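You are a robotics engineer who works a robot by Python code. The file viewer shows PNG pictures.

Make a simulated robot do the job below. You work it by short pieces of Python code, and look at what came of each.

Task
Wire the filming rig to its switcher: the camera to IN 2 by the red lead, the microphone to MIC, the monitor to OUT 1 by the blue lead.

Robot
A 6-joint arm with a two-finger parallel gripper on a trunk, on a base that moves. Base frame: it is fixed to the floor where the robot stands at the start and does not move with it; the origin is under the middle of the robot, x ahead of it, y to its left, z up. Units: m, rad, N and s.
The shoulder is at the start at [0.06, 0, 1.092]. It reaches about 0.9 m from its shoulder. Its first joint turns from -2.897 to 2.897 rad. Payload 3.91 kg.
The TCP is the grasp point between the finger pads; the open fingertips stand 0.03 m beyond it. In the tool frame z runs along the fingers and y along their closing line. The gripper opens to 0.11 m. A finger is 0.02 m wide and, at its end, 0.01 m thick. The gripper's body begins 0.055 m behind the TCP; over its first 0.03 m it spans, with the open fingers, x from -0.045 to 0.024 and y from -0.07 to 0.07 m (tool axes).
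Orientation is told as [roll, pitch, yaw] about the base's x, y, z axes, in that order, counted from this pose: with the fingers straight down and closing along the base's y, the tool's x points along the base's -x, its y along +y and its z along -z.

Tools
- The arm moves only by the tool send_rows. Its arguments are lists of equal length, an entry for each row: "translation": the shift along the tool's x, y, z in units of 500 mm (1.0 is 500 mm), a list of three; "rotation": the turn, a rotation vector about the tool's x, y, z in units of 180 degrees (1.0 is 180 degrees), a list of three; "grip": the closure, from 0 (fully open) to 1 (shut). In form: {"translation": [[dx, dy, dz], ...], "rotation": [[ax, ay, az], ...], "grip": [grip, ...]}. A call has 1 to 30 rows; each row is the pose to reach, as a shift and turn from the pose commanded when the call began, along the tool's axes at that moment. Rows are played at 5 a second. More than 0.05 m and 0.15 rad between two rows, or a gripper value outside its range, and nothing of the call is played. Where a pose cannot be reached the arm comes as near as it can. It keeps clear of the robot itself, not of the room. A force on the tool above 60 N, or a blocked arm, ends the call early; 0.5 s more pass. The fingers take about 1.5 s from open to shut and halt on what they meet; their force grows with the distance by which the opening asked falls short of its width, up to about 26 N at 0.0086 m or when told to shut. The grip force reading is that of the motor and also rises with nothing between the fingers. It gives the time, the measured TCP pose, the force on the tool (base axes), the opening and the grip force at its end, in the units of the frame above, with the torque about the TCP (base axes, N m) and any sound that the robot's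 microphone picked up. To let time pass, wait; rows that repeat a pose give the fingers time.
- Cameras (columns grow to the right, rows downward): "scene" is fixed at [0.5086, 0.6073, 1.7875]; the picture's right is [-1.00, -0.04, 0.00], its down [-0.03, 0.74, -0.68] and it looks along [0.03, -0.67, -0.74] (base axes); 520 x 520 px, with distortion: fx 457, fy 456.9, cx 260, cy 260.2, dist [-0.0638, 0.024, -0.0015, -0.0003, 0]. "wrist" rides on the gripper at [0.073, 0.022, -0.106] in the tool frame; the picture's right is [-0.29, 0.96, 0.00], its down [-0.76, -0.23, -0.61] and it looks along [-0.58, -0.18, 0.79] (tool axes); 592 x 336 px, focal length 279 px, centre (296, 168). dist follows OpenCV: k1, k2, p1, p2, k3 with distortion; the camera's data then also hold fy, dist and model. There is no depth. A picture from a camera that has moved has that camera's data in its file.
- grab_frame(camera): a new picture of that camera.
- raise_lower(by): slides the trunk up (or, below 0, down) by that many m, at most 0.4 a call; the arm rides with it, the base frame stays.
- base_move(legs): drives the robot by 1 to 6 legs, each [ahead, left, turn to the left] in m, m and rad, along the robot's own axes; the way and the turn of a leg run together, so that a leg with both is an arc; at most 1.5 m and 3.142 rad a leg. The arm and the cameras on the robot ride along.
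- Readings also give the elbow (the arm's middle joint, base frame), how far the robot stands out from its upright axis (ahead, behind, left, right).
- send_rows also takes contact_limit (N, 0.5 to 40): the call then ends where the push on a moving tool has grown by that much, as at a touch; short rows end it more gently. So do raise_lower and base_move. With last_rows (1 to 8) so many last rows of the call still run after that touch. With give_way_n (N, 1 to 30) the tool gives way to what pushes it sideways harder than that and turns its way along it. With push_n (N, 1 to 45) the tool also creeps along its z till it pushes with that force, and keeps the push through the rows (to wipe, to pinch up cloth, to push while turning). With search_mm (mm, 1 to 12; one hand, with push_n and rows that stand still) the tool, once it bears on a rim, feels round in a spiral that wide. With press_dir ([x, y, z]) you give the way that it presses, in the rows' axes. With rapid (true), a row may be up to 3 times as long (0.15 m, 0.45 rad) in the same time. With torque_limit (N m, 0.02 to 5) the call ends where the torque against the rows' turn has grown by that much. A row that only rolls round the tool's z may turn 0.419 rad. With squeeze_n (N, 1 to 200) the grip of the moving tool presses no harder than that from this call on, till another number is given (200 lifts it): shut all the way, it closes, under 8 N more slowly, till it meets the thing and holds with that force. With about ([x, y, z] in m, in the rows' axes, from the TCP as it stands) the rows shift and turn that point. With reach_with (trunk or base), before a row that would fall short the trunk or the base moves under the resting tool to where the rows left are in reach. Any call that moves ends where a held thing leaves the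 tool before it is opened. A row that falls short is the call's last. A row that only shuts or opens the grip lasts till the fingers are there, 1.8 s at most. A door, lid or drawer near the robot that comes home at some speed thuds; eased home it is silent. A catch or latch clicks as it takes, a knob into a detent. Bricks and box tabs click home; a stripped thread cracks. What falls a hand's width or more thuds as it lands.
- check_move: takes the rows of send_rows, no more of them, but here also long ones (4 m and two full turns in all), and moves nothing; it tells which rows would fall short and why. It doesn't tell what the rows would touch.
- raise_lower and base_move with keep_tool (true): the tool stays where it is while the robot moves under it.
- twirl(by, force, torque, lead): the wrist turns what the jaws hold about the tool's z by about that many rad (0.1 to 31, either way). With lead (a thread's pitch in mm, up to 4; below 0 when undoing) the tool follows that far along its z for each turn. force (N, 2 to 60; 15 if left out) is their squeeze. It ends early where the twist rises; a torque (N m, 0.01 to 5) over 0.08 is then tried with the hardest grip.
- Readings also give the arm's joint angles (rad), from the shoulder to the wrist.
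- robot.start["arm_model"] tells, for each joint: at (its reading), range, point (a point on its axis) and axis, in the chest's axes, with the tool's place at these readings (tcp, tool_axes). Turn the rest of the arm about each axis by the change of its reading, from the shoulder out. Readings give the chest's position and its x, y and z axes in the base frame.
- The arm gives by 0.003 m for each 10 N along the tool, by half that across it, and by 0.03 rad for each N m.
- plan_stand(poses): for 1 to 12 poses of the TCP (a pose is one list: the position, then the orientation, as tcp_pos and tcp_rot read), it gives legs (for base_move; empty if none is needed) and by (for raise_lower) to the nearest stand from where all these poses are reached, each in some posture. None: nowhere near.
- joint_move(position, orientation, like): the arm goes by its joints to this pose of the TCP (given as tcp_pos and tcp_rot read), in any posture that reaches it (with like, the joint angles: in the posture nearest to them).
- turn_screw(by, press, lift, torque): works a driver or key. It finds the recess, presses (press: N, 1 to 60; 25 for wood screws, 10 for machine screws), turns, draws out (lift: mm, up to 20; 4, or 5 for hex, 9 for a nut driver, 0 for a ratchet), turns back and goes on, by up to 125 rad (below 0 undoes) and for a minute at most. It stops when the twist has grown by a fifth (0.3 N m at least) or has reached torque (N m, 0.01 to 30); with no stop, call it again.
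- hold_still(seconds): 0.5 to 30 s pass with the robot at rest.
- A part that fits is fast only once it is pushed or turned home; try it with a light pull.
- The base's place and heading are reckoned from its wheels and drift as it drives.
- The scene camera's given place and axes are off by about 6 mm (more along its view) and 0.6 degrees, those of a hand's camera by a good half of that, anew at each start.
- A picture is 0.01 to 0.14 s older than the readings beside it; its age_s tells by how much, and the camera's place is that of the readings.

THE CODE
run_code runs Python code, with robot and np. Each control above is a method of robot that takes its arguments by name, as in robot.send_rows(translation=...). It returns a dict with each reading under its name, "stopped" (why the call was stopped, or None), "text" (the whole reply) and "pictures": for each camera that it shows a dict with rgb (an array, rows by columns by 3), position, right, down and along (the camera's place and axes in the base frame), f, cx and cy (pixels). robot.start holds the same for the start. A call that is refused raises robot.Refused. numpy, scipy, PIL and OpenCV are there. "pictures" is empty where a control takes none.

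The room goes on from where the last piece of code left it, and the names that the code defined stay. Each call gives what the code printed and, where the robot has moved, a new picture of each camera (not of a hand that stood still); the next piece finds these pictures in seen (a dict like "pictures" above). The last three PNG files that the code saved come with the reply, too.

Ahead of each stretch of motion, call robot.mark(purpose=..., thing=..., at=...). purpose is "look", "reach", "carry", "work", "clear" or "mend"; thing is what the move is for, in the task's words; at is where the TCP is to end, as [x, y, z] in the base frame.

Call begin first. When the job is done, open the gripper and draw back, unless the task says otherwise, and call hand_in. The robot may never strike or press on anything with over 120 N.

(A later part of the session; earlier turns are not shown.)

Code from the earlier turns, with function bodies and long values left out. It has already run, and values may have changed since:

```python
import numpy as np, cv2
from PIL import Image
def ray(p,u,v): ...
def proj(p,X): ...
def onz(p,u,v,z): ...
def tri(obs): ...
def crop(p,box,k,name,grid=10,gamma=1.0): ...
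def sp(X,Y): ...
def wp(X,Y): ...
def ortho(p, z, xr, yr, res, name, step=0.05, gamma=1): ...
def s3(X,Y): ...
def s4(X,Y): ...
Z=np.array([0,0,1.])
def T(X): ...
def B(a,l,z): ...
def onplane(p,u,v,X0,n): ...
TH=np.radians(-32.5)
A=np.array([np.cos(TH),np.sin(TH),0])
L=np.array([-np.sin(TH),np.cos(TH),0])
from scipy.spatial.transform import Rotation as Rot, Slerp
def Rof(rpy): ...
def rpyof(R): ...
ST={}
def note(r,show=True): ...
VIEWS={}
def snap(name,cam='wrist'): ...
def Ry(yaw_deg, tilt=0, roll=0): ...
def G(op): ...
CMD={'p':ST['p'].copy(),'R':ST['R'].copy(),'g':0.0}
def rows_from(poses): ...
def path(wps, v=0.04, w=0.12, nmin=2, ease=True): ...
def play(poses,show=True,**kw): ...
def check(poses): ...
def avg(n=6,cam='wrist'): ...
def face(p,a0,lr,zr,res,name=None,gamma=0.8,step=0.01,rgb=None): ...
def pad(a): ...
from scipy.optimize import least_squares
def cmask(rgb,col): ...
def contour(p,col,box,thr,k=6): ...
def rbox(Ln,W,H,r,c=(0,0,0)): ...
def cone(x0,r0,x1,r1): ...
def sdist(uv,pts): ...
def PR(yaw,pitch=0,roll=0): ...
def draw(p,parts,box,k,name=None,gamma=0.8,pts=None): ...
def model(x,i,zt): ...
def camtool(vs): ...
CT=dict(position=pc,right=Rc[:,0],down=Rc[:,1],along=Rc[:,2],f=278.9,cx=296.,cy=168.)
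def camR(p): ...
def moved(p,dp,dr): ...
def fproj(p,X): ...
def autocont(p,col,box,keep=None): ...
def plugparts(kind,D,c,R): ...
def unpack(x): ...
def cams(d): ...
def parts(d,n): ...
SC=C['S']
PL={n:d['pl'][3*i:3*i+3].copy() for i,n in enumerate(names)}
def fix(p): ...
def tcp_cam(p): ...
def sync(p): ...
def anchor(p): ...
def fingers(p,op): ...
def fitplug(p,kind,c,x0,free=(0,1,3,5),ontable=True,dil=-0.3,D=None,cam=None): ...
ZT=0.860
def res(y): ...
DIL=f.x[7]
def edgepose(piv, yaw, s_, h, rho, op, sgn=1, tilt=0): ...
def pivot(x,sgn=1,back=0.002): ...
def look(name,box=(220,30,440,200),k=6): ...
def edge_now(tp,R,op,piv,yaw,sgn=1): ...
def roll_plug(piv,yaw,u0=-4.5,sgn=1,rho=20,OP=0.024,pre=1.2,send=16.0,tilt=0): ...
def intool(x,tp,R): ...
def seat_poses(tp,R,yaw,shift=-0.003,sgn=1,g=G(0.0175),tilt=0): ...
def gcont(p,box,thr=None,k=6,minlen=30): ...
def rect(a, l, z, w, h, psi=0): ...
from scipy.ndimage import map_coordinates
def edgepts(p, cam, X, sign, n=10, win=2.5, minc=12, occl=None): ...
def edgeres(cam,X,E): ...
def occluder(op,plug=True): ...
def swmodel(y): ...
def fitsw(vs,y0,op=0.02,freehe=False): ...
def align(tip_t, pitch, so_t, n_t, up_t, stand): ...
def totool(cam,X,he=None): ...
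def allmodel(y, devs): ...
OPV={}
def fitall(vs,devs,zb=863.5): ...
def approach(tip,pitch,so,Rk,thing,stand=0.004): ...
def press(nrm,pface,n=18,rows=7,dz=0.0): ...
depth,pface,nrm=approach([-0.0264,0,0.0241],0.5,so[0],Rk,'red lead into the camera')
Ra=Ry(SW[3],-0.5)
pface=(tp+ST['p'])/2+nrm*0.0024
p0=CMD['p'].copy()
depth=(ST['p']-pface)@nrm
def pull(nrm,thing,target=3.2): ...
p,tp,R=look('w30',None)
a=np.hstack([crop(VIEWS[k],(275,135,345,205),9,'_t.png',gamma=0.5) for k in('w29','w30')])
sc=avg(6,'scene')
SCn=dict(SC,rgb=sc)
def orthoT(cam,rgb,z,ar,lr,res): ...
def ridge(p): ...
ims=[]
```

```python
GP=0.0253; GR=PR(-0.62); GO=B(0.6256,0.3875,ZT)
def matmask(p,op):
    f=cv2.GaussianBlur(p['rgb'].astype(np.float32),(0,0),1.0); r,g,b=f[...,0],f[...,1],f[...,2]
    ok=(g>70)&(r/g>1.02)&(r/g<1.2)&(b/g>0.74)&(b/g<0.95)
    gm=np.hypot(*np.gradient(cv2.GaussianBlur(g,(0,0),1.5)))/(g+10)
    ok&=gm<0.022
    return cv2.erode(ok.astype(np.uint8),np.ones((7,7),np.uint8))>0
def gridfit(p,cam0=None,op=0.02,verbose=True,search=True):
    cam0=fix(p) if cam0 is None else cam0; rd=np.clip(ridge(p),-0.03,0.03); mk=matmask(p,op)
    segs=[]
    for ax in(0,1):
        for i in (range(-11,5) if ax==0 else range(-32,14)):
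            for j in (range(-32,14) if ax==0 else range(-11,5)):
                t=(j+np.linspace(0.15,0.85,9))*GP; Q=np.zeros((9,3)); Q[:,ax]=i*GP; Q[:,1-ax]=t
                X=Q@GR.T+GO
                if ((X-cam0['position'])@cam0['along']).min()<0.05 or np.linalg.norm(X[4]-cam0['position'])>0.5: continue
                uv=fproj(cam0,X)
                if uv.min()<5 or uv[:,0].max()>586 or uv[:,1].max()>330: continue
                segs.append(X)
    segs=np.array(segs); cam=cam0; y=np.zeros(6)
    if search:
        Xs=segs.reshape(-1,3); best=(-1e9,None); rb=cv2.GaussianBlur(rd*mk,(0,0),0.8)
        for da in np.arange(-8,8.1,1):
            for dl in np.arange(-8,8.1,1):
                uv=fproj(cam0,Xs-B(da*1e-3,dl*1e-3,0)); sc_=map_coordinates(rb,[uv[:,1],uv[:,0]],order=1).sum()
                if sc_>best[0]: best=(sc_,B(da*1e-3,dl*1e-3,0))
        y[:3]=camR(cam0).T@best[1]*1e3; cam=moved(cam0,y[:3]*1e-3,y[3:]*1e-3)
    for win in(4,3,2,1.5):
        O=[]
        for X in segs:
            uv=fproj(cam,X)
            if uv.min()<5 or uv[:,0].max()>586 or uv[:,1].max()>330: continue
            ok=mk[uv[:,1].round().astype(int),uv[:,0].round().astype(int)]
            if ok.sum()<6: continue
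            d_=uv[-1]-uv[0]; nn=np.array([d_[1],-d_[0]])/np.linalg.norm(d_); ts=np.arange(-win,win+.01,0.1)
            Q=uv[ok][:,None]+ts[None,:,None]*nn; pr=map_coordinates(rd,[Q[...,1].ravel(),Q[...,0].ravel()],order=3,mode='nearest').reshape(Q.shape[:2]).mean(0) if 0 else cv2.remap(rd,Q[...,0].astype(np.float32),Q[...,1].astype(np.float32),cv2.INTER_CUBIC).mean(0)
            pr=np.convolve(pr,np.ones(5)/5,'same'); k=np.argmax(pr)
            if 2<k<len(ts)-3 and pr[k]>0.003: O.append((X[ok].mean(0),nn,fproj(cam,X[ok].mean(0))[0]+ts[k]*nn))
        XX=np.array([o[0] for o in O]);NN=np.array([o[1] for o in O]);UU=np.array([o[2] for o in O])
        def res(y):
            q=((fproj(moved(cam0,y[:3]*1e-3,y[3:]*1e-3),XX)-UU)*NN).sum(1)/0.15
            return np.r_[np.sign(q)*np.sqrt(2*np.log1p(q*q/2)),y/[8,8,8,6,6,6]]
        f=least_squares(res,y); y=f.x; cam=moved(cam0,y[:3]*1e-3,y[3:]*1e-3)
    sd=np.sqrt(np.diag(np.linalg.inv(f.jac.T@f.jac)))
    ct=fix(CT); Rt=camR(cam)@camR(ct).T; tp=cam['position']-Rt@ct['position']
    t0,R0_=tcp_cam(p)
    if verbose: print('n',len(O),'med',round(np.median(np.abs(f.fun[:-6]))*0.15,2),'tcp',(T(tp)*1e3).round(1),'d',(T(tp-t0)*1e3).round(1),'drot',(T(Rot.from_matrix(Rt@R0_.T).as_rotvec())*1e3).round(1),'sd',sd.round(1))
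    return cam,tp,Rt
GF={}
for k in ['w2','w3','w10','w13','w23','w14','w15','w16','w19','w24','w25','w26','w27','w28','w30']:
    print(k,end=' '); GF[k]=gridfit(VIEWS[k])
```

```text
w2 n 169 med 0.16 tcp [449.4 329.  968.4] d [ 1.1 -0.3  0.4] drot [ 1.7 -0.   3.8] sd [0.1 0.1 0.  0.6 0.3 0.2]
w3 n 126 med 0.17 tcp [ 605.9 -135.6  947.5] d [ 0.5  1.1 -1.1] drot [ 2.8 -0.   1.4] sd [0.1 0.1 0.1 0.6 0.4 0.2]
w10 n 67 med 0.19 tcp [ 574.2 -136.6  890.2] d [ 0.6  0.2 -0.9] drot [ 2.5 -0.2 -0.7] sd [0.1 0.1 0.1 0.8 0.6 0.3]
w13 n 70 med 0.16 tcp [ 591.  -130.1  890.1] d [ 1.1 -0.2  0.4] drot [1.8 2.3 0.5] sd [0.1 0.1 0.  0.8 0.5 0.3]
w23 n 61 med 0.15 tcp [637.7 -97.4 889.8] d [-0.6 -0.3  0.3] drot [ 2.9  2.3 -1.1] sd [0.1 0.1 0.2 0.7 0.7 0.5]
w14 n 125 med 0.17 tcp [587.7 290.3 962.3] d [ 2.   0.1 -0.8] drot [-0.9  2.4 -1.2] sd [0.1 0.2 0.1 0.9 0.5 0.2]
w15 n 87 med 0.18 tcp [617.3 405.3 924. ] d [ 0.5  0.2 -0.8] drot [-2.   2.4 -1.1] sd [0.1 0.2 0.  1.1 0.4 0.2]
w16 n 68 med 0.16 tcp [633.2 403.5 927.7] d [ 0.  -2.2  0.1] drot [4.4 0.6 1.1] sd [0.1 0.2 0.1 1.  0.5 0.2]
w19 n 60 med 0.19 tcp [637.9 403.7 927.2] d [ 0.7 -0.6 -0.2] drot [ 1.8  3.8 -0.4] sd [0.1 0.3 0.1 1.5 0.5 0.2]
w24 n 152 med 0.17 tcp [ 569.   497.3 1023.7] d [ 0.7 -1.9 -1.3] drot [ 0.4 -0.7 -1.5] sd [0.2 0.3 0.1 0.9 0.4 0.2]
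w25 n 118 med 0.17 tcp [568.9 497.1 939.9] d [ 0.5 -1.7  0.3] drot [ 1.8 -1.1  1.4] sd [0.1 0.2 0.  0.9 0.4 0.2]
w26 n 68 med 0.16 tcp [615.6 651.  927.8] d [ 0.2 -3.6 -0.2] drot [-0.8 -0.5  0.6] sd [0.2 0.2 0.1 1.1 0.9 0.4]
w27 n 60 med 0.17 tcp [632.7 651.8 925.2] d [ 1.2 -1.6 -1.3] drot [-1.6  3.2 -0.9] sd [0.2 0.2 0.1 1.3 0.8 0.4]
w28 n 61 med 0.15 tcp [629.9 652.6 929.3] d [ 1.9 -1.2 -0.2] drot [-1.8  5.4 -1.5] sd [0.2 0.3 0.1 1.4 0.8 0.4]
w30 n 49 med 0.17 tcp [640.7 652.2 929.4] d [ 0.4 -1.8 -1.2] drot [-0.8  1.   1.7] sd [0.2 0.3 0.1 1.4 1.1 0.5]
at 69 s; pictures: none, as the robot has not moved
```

```python
def colocc(p,op):
    return occluder(op)|(cv2.dilate((np.maximum.reduce([cmask(p['rgb'],'red')-0.18,cmask(p['rgb'],'blue')-0.18,cmask(p['rgb'],'yellow')-0.2])>0).astype(np.uint8),np.ones((7,7),np.uint8))>0)
PSI=-0.62
def fitplate(vs,x0,slot=True,bw=0.13,fixz=False,op=0.02,bottom=True,zb=862.3,freezb=False,W=(30.7,22.8,15.3,5.2)):
    y=np.r_[x0,zb].astype(float)
    def M(y):
        c=y[:3]*1e-3; out=[(rect(*c,W[0]*1e-3,W[1]*1e-3,PSI),1,None)]
        if slot: out.append((rect(*c,W[2]*1e-3,W[3]*1e-3,PSI),-1,None))
        if bottom: out.append((rect(c[0],c[1],(y[3]+20)*1e-3,bw*1.15,0.04,PSI),-1,0))
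        return out
    ocs=[colocc(VIEWS[v],OPV.get(v,op)) for v in vs]
    for win in(5,3,2,2):
        E=[]
        for v,oc in zip(vs,ocs):
            Ev=[]
            for X,sg,only in M(y):
                e=edgepts(VIEWS[v],GF[v][0],X,sg,occl=oc,win=win,n=12 if only is None else 24)
                if only is not None and len(e): e=e[e[:,0]==only]
                Ev.append(e)
            E.append(Ev)
        def res(y):
            out=[]
            for v,Ev in zip(vs,E):
                for (X,sg,only),e in zip(M(y),Ev):
                    if len(e): q=edgeres(GF[v][0],X,e)/(0.35 if only is None else 0.5); out.append(np.sign(q)*np.sqrt(np.log1p(q*q)))
            return np.concatenate(out+[[(y[3]-zb)/(5 if freezb else 0.05)],(y[:3]-x0)/[10,10,0.3 if fixz else 10]])
        f=least_squares(res,y); y=f.x
    return y,np.sqrt(np.diag(np.linalg.inv(f.jac.T@f.jac))),[X for X,_,_ in M(y)],E
for nm,vs_,x0,sl in[('IN1',['w15','w16','w19','w26','w27'],[657.3,459,903.5],1),('IN2',['w14','w15'],[656.7,404.5,903.5],1),('MIC',['w14','w16','w19','w24','w25'],[656.1,350,903.5],0),('OUT1',['w15','w16','w19','w24','w25'],[655,241,903.5],1),('cam',['w24','w25','w26','w27','w28'],[659.4,653,904],1)]:
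    for fz in(False,True):
        y_,sd,_,_=fitplate(vs_,np.array(x0),slot=sl,freezb=fz); print(nm,y_.round(2),sd.round(2))
```

```text
IN1 [657.18 457.3  904.28 862.43] [0.03 0.04 0.05 0.05]
IN1 [657.   457.32 904.5  863.34] [0.04 0.04 0.05 0.1 ]
IN2 [657.06 403.99 903.66 862.3 ] [0.08 0.06 0.1  0.05]
IN2 [656.86 404.04 903.9  862.61] [0.12 0.06 0.15 0.22]
MIC [656.5  349.45 903.78 862.32] [0.07 0.09 0.11 0.05]
MIC [655.87 349.96 904.59 863.37] [0.08 0.06 0.13 0.16]
OUT1 [655.35 241.16 903.75 862.31] [0.05 0.11 0.07 0.05]
OUT1 [655.24 241.36 903.89 862.5 ] [0.16 0.28 0.19 0.25]
cam [659.5  651.82 904.   862.36] [0.06 0.07 0.08 0.05]
cam [659.13 651.73 904.4  863.17] [0.09 0.06 0.11 0.16]
at 69 s; pictures: none, as the robot has not moved
```

```python
for nm,box in[('y1',(312,224,325,238)),('y2',(313,243,326,257))]:
    c=autocont(SCn,'yellow',box); x0=T(onz(SC,*( (318.5,231.5) if nm=='y1' else (319,250.3)),ZT+0.006))*1e3
    x,ps,e=fitplug(SCn,'round',c,[*x0,-85,0,0],free=(0,1,3),cam=SC,dil=-0.1); PL[nm]=x; print(nm,x.round(1),e)
robot.mark(purpose='clear',thing='red lead in the camera',at=B(0.565,0.55,0.955).tolist())
r=play([(CMD['p']+nrm*0.001,CMD['R'],G(0.038))])
p,tp,R=look('w31',None); anchor(p)
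x=PL['y1']; TILT=10; Ry1=Ry(x[3],TILT)
def grasp_round(x,h=0.0022,back=0.003):
    Rg=Ry(x[3],TILT); c=B(x[0]*1e-3,x[1]*1e-3,ZT+0.0061)+Ry(x[3])[:,0]*back
    d_=(0.0061-h)/np.cos(np.radians(TILT))
    return c-Rg[:,2]*(0.030-d_),Rg
pg,Rg=grasp_round(x); print(T(pg))
pp=path([(B(0.634,0.654,0.940),CMD['R'],G(0.038)),(B(0.60,0.642,0.942),Ry(-2),G(0.038))],v=0.016,ease=False)
sv=dict(CMD); CMD.update(p=pp[-1][0],R=pp[-1][1],g=pp[-1][2])
pq=path([(B(0.565,0.55,0.952),Ry(-10),G(0.038)),(B(0.52,0.28,0.985),Ry(-45,5),G(0.038)),(pg+Z*0.045+L*0.005,Rg,G(0.034))],v=0.042)
CMD.update(sv); print(len(pp),len(pq)); check(pp+pq)
r=play(pp+pq[:3])
robot.mark(purpose='reach',thing='yellow lead',at=pg.tolist())
r=play(pq[3:])
p,tp,R=look('w32',(220,30,440,200)); GF['w32']=gridfit(p)
sc=avg(6,'scene'); crop(sc,(40,190,360,480),4,'b.png');
```

```text
y1 [ 501.4 -101.3  866.1  -91.4    0.     0. ] 0.3352912985998614
y2 [462.6 -34.1 866.1 -88.3   0.    0. ] 0.34623171124545704
t 69.6 T [0.6395 0.6524 0.9308] rot [-0.003  0.003 -0.582] F [-0.4 -0.1 -0.3] Tq [ 0.02  0.   -0.01] open 0.038 gf 0.0 stopped None
   joint angles: [-0.686, 1.138, 0.0, 0.492, 0.002, 1.513, 0.688] | joints allow a turn about the tool's z of: [2.269, -3.665]
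cam tcp [0.6408 0.6541 0.9315] [ 3.000e-04  3.000e-03 -5.807e-01] cmd [0.6339 0.654  0.9299] [-0.005  0.017 -0.58 ]
[ 0.50157919 -0.093798    0.89174423]
3 19
every row is in reach
t 71.4 T [0.5666 0.5562 0.9517] rot [ 0.001 -0.001 -0.738] F [ 0.4  0.5 -0.6] Tq [-0.01 -0.03  0.  ] open 0.038 gf 0.0 stopped None
   joint angles: [-0.628, 0.747, 0.0, 1.154, 0.0, 1.239, 0.787] | joints allow a turn about the tool's z of: [2.094, -3.665]
t 75.7 T [ 0.4994 -0.0895  0.9345] rot [ 2.000e-03 -1.700e-01 -2.164e+00] F [ 0.3  0.2 -0.3] Tq [-0.   -0.01  0.  ] open 0.0347 gf 0.1 stopped None
   joint angles: [0.668, 0.632, 0.0, 1.414, -0.159, 0.993, 0.991] | joints allow a turn about the tool's z of: [1.92, -4.014]
cam tcp [ 0.5011 -0.0888  0.9346] [ 0.0044 -0.1695 -2.1617] cmd [ 0.5016 -0.0888  0.9367] [ 0.     -0.1745 -2.1621]
n 104 med 0.1 tcp [501.9 -88.5 935.5] d [0.8 0.3 1. ] drot [ 2.6 -0.2  3.9] sd [0.1 0.1 0.1 0.6 0.5 0.2]
at 76 s; pictures: scene, wrist, a.png, b.png
```

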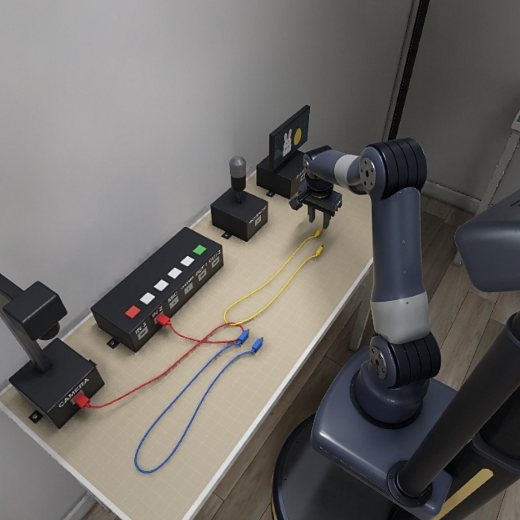

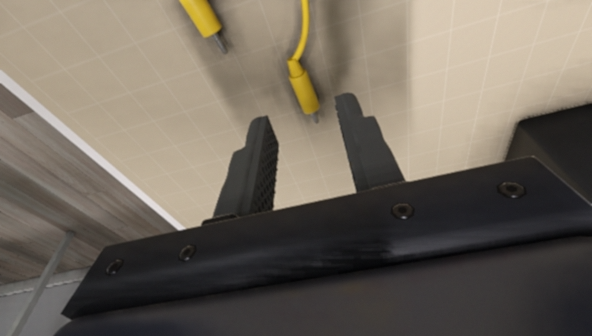

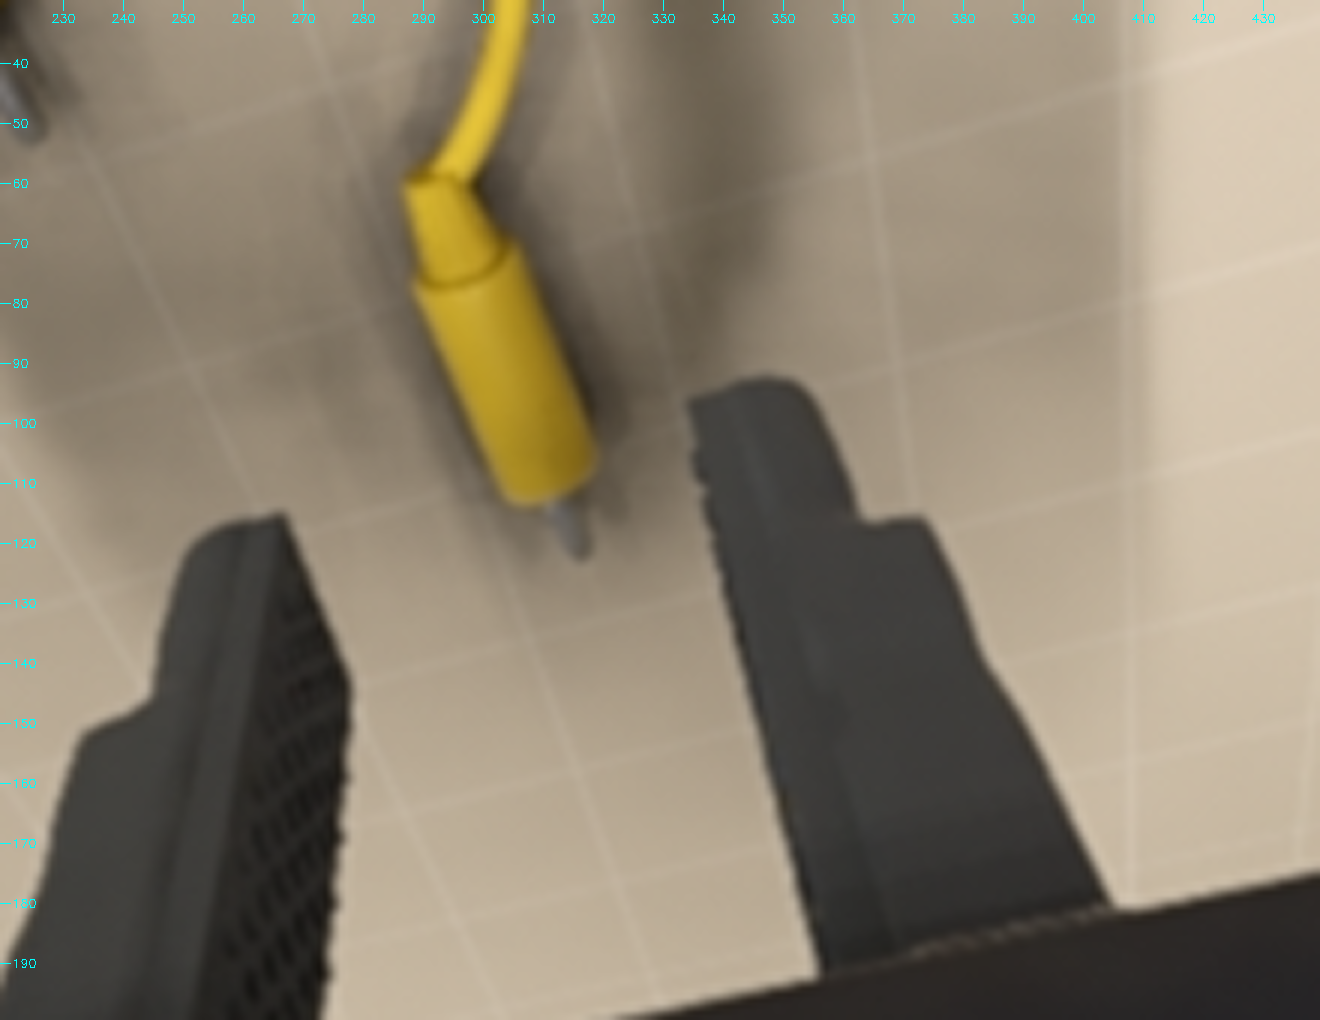

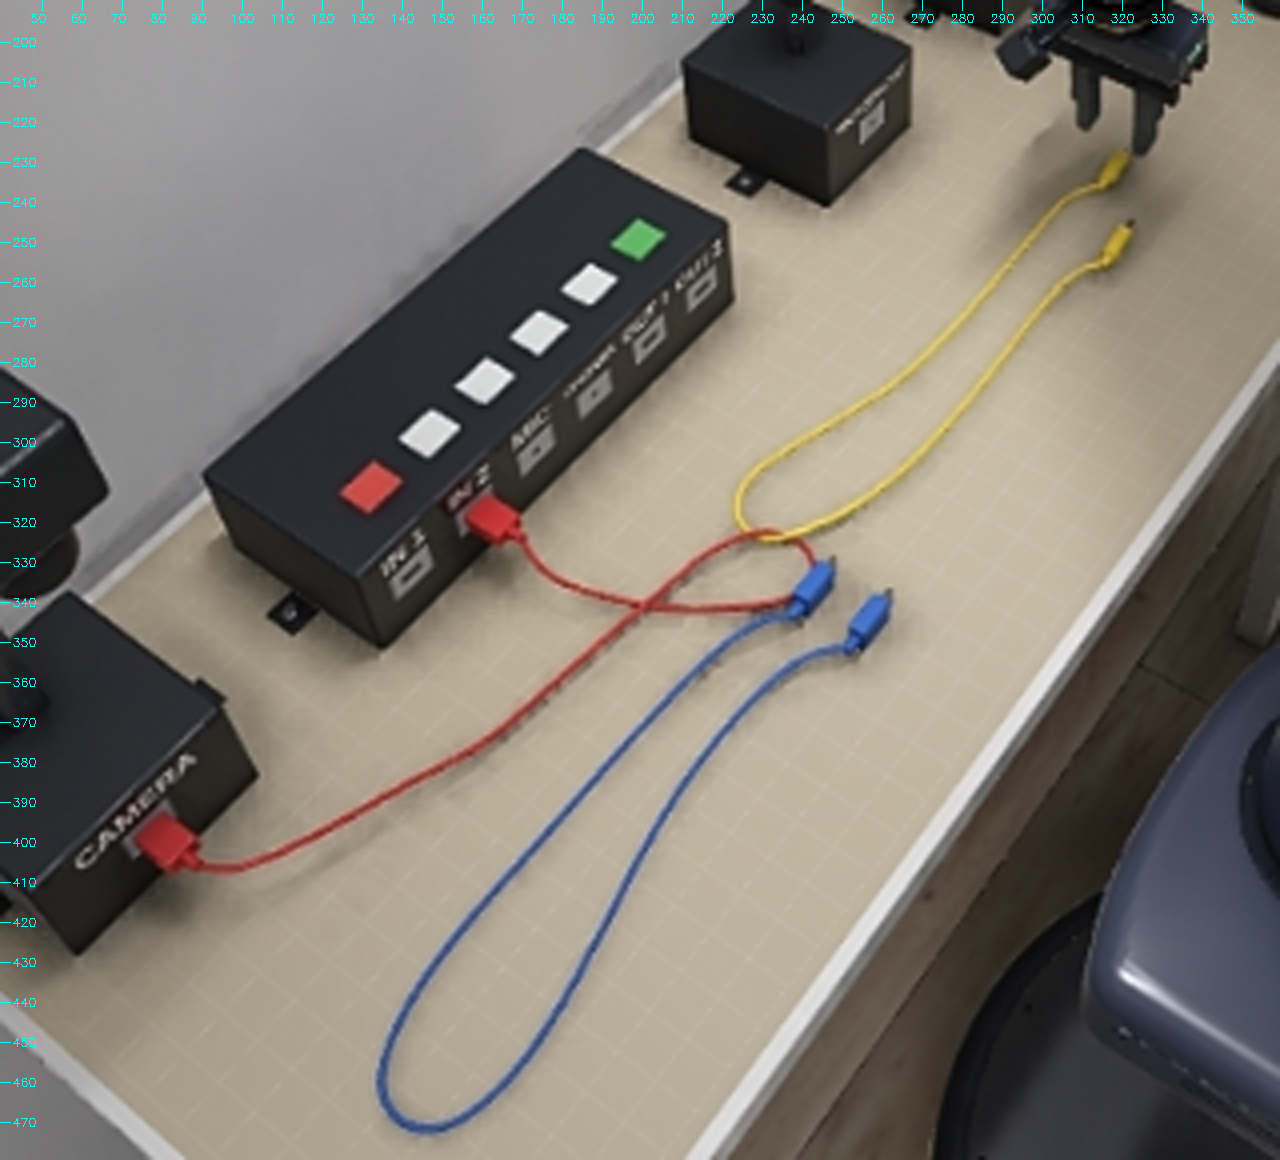

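```python
cam,tg,Rt=GF['w32']
c=autocont(p,'yellow',(282,62,324,118))
x,ps,e=fitplug(p,'round',c,[501,-101,0,-88,0,0],free=(0,1,3),cam=cam,dil=DIL); print(x.round(1),e)
X=onz(cam,316.7,123,ZT+0.0061); print('pin tip',(PR(x[3]).T@(X-B(*x[:3]*1e-3))*1e3).round(1))
draw(cam,ps,(270,50,340,130),11,'b.png',pts=c)
def anchorG(k):
    CMD['p']=GF[k][1].copy(); CMD['R']=Rot.from_matrix([GF[k][2],ST['R'],tcp_cam(VIEWS[k])[1]]).mean().as_matrix()
anchorG('w32'); PL['y1']=x
pg,Rg=grasp_round(x,h=0.0028)
robot.mark(purpose='reach',thing='yellow lead',at=pg.tolist())
r=play(path([(pg,Rg,G(0.028))],v=0.016))
p,tp,R=look('w33',(250,70,360,190),10); GF['w33']=gridfit(p)
```

```text
[502.8 -99.3 866.1 -86.7   0.    0. ] 0.16899934551412643
pin tip [28.5 -0.4 -0. ]
t 77.2 T [ 0.5009 -0.0922  0.8929] rot [-0.004 -0.179 -2.081] F [0.3 0.5 0.1] Tq [-0.02  0.03 -0.01] open 0.0282 gf 0.0 stopped None
   joint angles: [0.672, 0.7, 0.0, 1.452, -0.175, 0.876, 0.934] | joints allow a turn about the tool's z of: [2.094, -3.84]
cam tcp [ 0.5016 -0.0915  0.8925] [-0.0033 -0.1786 -2.0802] cmd [ 0.5023 -0.0917  0.8923] [ 0.     -0.1745 -2.0812]
n 65 med 0.1 tcp [502.4 -90.8 892.5] d [ 0.8  0.7 -0.1] drot [ 3.2 -2.5  1.3] sd [0.1 0.1 0.  0.6 0.4 0.2]
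at 77 s; pictures: scene, wrist, _t.png, b.png, a.png
```

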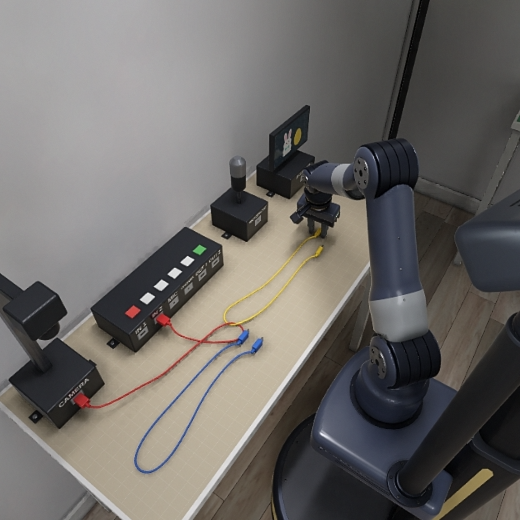

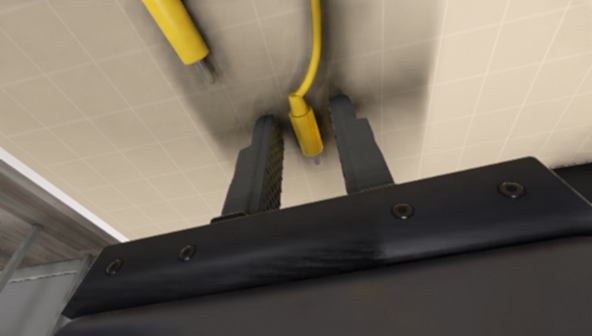

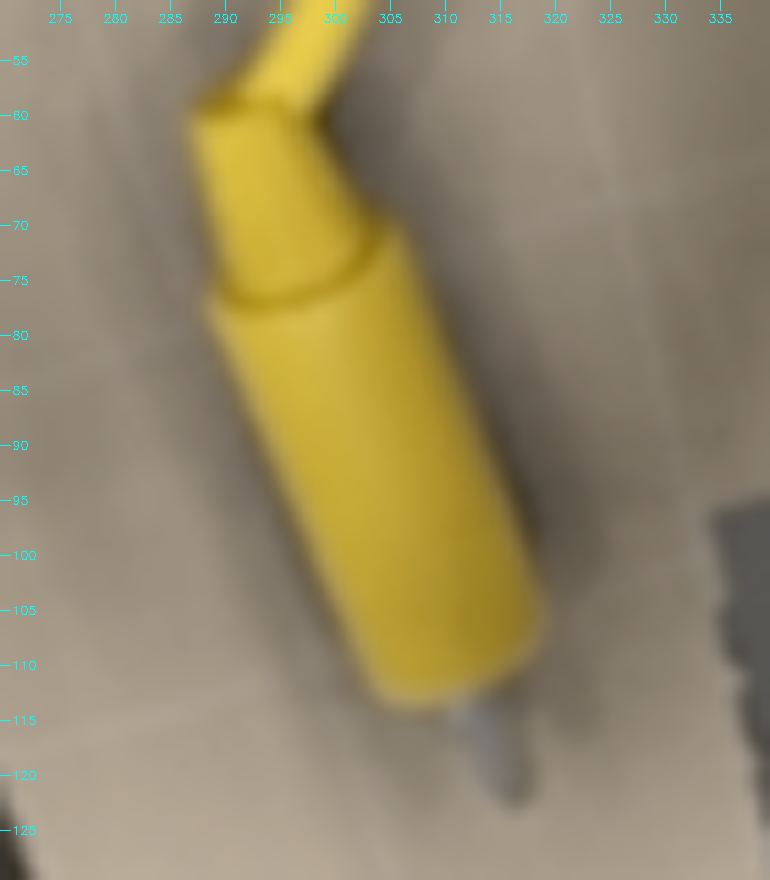

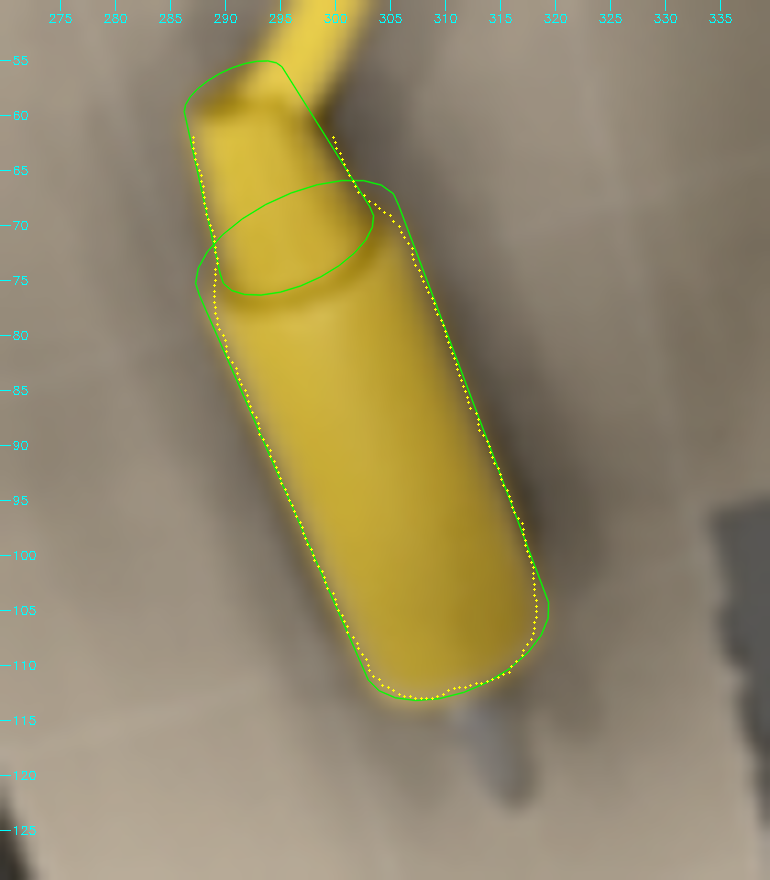

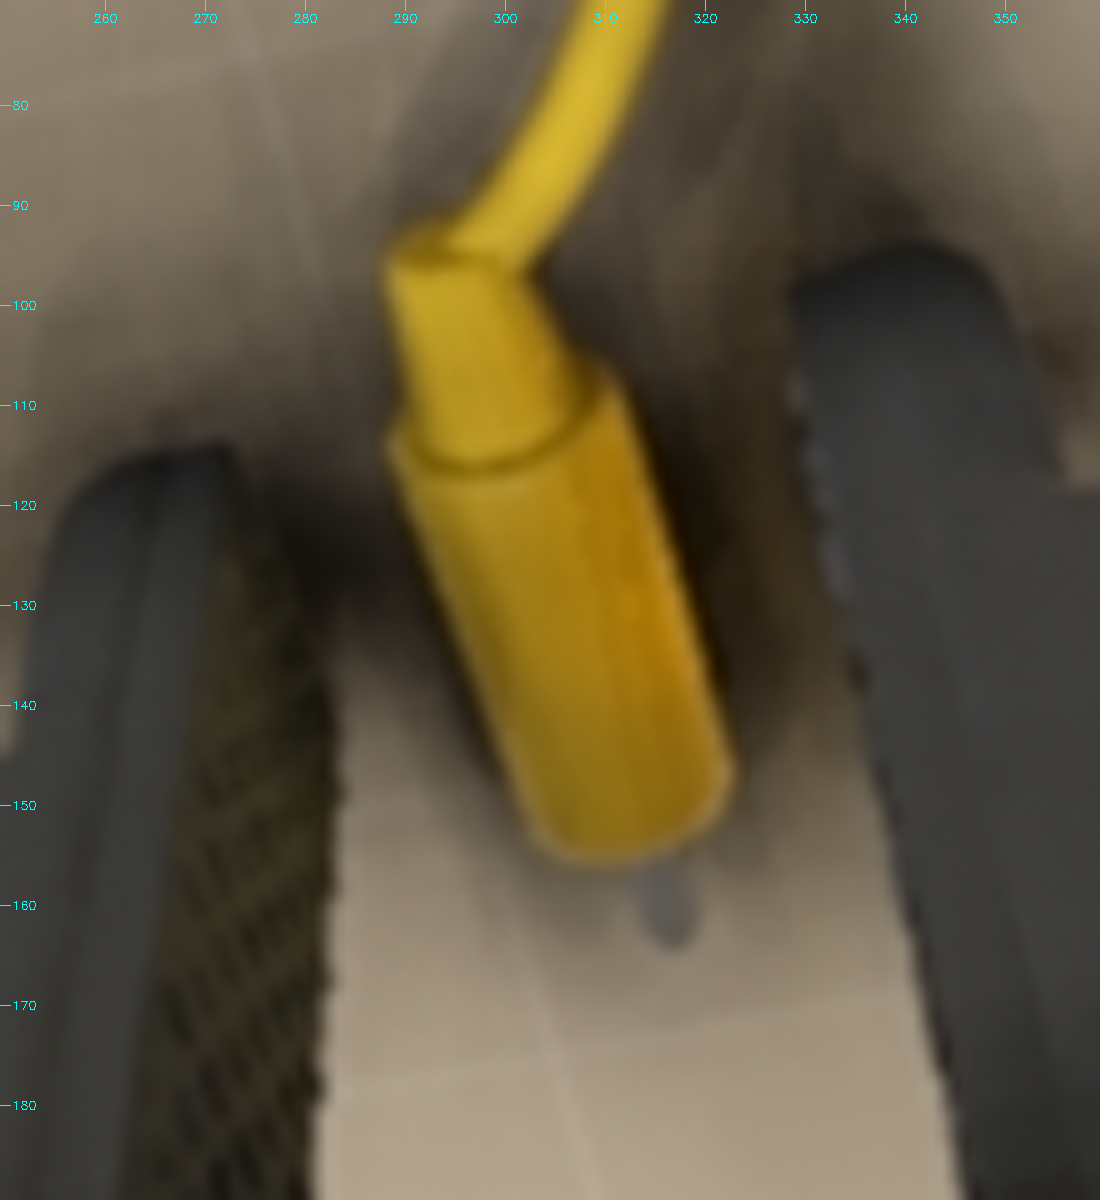

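```python
anchorG('w33')
r=play([(CMD['p'],CMD['R'],1.0)],squeeze_n=200)
p,tp,R=look('w34',None); GF['w34']=gridfit(p)
def jack_in_hand(k,show=None):
    p=VIEWS[k]; cam,tg,Rt=GF[k]
    c=autocont(p,'yellow',(282,98,328,162)); c=c[~((c[:,0]>310)&(c[:,1]>104)&(c[:,1]<153))]
    x0=T(tg+Rt@[-0.003,0,0.027])*1e3; yaw=np.degrees(rpyof(Rt)[2]-TH)
    x,ps,e=fitplug(p,'round',c,[*x0,yaw,0,0],free=(0,1,3),cam=cam,dil=DIL); print(x.round(1),e,intool(x,tg,Rt))
    if show: draw(cam,ps,(270,85,340,175),11,show,pts=c)
    return x
x=jack_in_hand('w34','a.png')
tg,Rt=GF['w34'][1:]
TIPY=Rt.T@(B(*x[:3]*1e-3)+PR(x[3])[:,0]*0.0278-tg); print('tip',TIPY*1e3)
if r['opening']>0.008:
    Ri=Ry(PSI,TILT); ph=B(0.654-0.015,-0.008,0.9045)-Ri@TIPY
    pp=path([(CMD['p']+Z*0.025+A*0.003,Ry(-82,TILT),1.0),(B(0.545,-0.04,0.955),Ry(-35,TILT),1.0),(ph,Ri,1.0)],v=0.028,w=0.125)
    print(len(pp),T(ph)); check(pp)
    robot.mark(purpose='carry',thing='yellow lead to the microphone',at=ph.tolist())
    r=play(pp)
    p,tp,R=look('w35',None); GF['w35']=gridfit(p); crop(p,(250,80,380,210),9,'b.png',gamma=0.7);
```

```text
t 78.0 T [ 0.5007 -0.0917  0.8922] rot [-0.004 -0.179 -2.081] F [0.1 0.3 0.3] Tq [-0.02  0.02 -0.01] open 0.0105 gf 26.6 stopped None
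   mean force: [-0.33, -0.28, -0.09] | joint angles: [0.672, 0.7, 0.0, 1.454, -0.175, 0.874, 0.935] | joints allow a turn about the tool's z of: [2.094, -3.84]
cam tcp [ 0.5015 -0.0911  0.8921] [-0.0039 -0.1781 -2.0809] cmd [ 0.5024 -0.0908  0.8925] [-0.0026 -0.1777 -2.0802]
n 67 med 0.09 tcp [502.2 -90.3 892.1] d [0.7 0.8 0. ] drot [ 3.5 -2.2  0.1] sd [0.1 0.1 0.  0.6 0.4 0.2]
[500.7 -99.3 866.1 -94.9   0.    0. ] 1.304287101254633 (array([-4.3, -2. , 27.2]), array([-8.3, -9.9, -1.4]))
tip [-31.37014812  -5.95261836  31.98205762]
14 [ 0.60261936 -0.00165334  0.93054881]
every row is in reach
t 82.0 T [ 0.6001 -0.004   0.9306] rot [ 0.002 -0.173 -0.583] F [ 0.2 -0.1  0. ] Tq [-0.01 -0.01  0.01] open 0.0106 gf 26.4 stopped None
   joint angles: [0.51, 0.698, 0.0, 1.321, 0.103, 0.974, -0.559] | joints allow a turn about the tool's z of: [3.491, -2.443]
cam tcp [ 0.5993 -0.0042  0.9307] [ 0.0038 -0.1727 -0.5834] cmd [ 0.6026 -0.0017  0.9305] [ 0.     -0.1745 -0.5781]
n 117 med 0.17 tcp [601.4  -2.6 930.1] d [ 2.1  1.6 -0.6] drot [-0.6  0.3  2. ] sd [0.1 0.1 0.  0.6 0.4 0.2]
at 82 s; pictures: scene, wrist, _t.png, a.png, b.png
```

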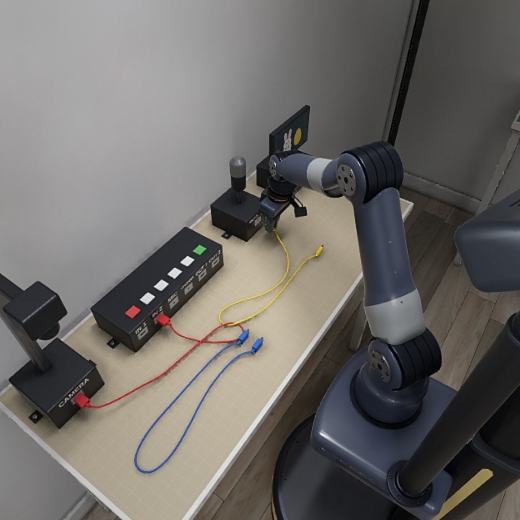

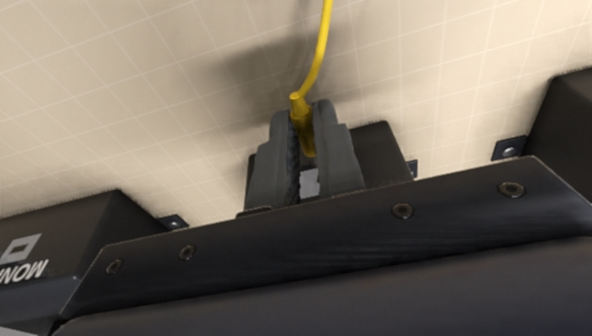

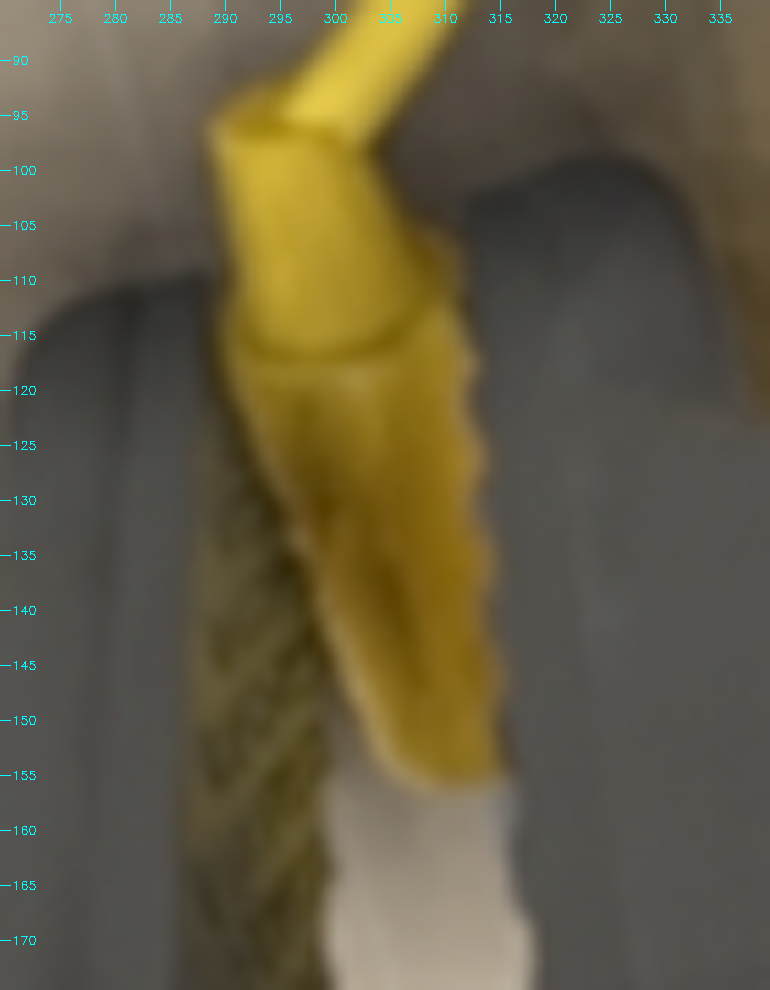

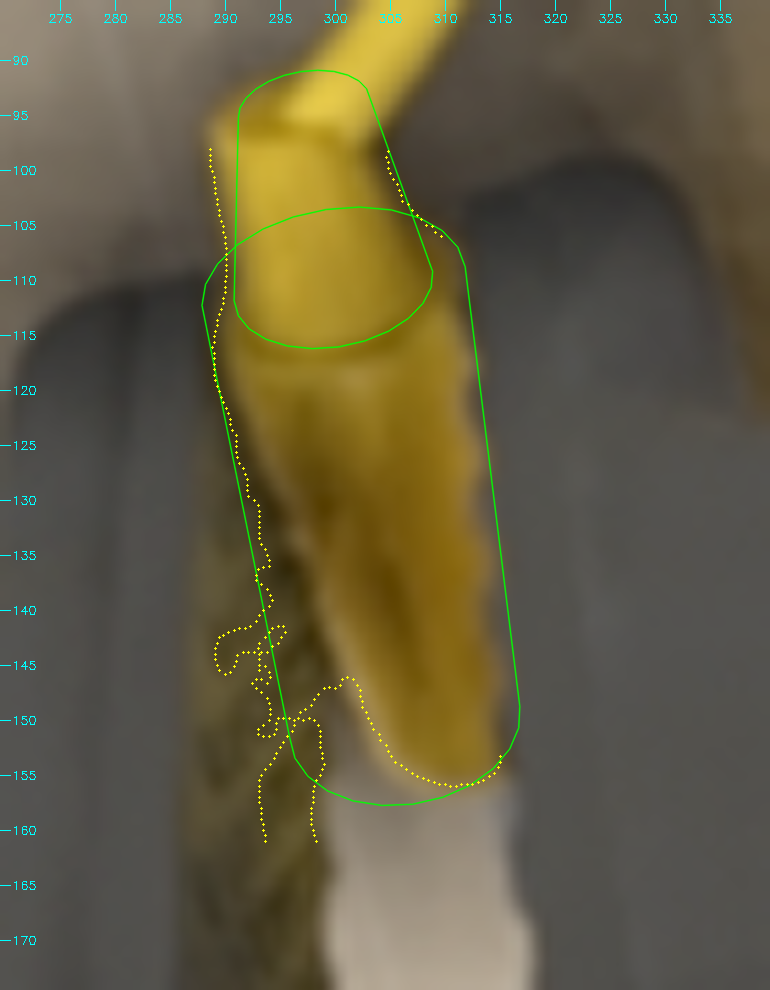

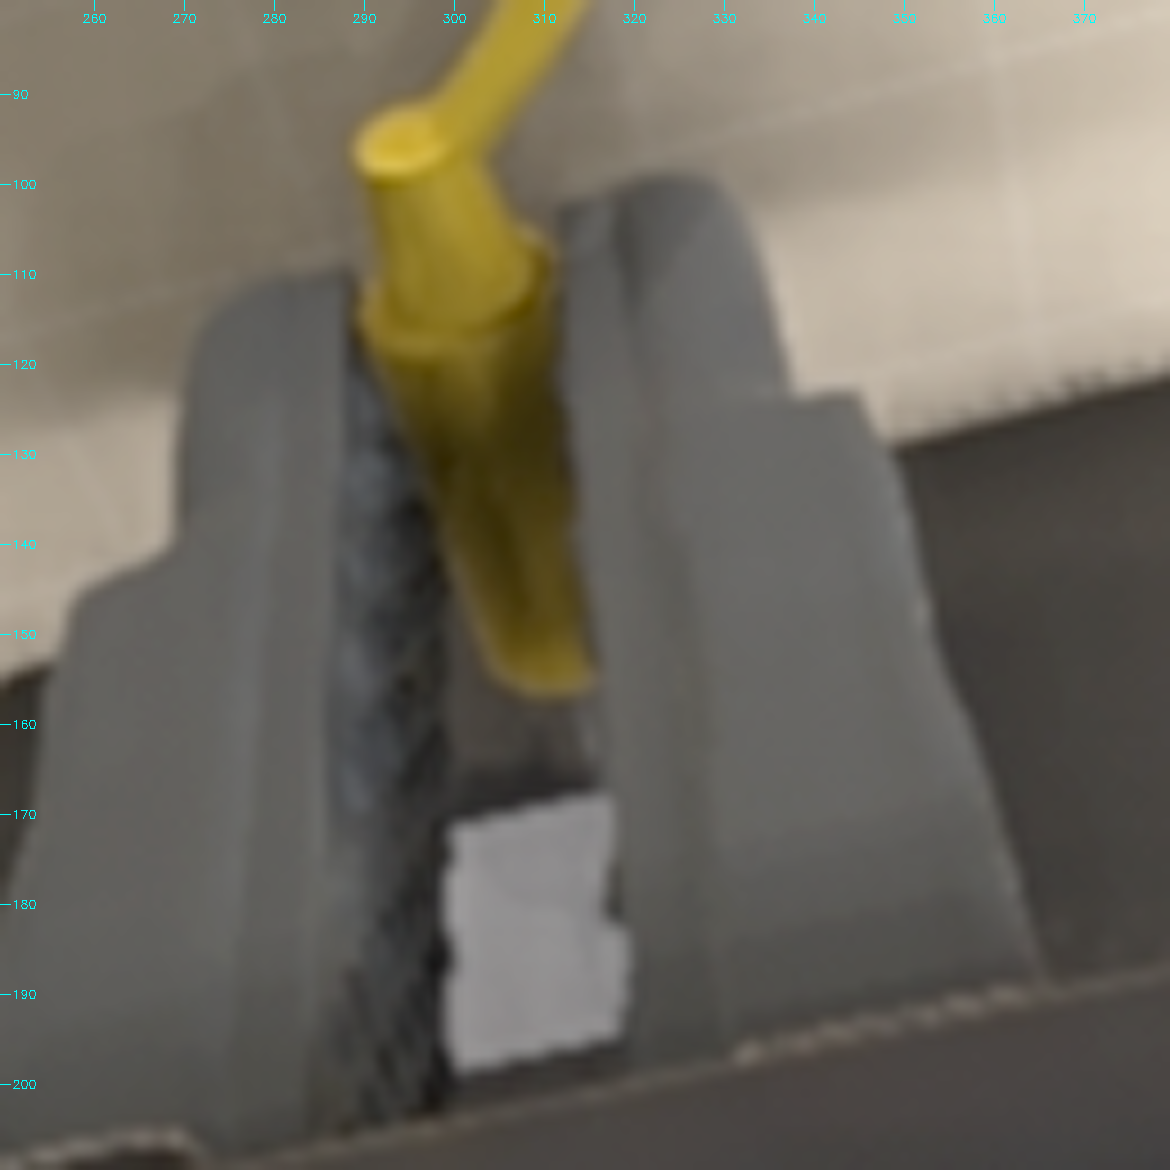

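```python
q=VIEWS['w33']; cam,tg,Rt=GF['w33']
c=contour(q,'yellow',(283,98,328,162),0.17); x,ps,e=fitplug(q,'round',c,[502.8,-99.3,0,-86.7,0,0],free=(0,1,3),cam=cam,dil=DIL); print(x.round(1),e,intool(x,tg,Rt))
X=onz(cam,317,164.3,ZT+0.0061); print('pin tip',(Rt.T@(X-tg)*1e3).round(1))
OPV['w35']=0.0106
cam,tg,Rt=GF['w35']; p=VIEWS['w35']; n=PR(PSI)[:,0]
for uv in[(355,128.7),(375,123.8),(252,153.5)]: print('bottom',T(onz(cam,*uv,0.8627)).round(4))
af=np.mean([T(onz(cam,*uv,0.8627))[0] for uv in[(355,128.7),(375,123.8)]])
for nm,uv in [('plate bottom',(308,169.3)),('plate top',(308,197)),('hole left',(316.7,179.5)),('hole top',(318,182.3))]: print(nm,T(onplane(cam,*uv,B(af,0,0),n)).round(4))
crop(p,(305,165,330,195),30,'b.png',gamma=0.8,grid=5)
face(cam,af,(-0.075,0.06),(0.85,0.925),0.0001,'a.png',gamma=0.55);
q=VIEWS['w14']; a=face(GF['w14'][0],0.6562,(0.33,0.37),(0.888,0.92),0.00005,'c.png',step=0.005)
```

```text
[502.7 -99.5 866.1 -85.4   0.    0. ] 1.569273065205468 (array([-3.9, -0.2, 27.5]), array([  1.3, -10.1,   0.3]))
pin tip [-31.7  -0.9  32.4]
bottom [0.6541 0.0252 0.8627]
bottom [0.6544 0.0397 0.8627]
bottom [ 0.6517 -0.0555  0.8627]
plate bottom [ 0.6541 -0.013   0.8911]
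plate top [ 0.6541 -0.0149  0.9144]
hole left [ 0.6541 -0.0079  0.9018]
hole top [ 0.6542 -0.0073  0.9044]
at 82 s; pictures: b.png, a.png, c.png
```

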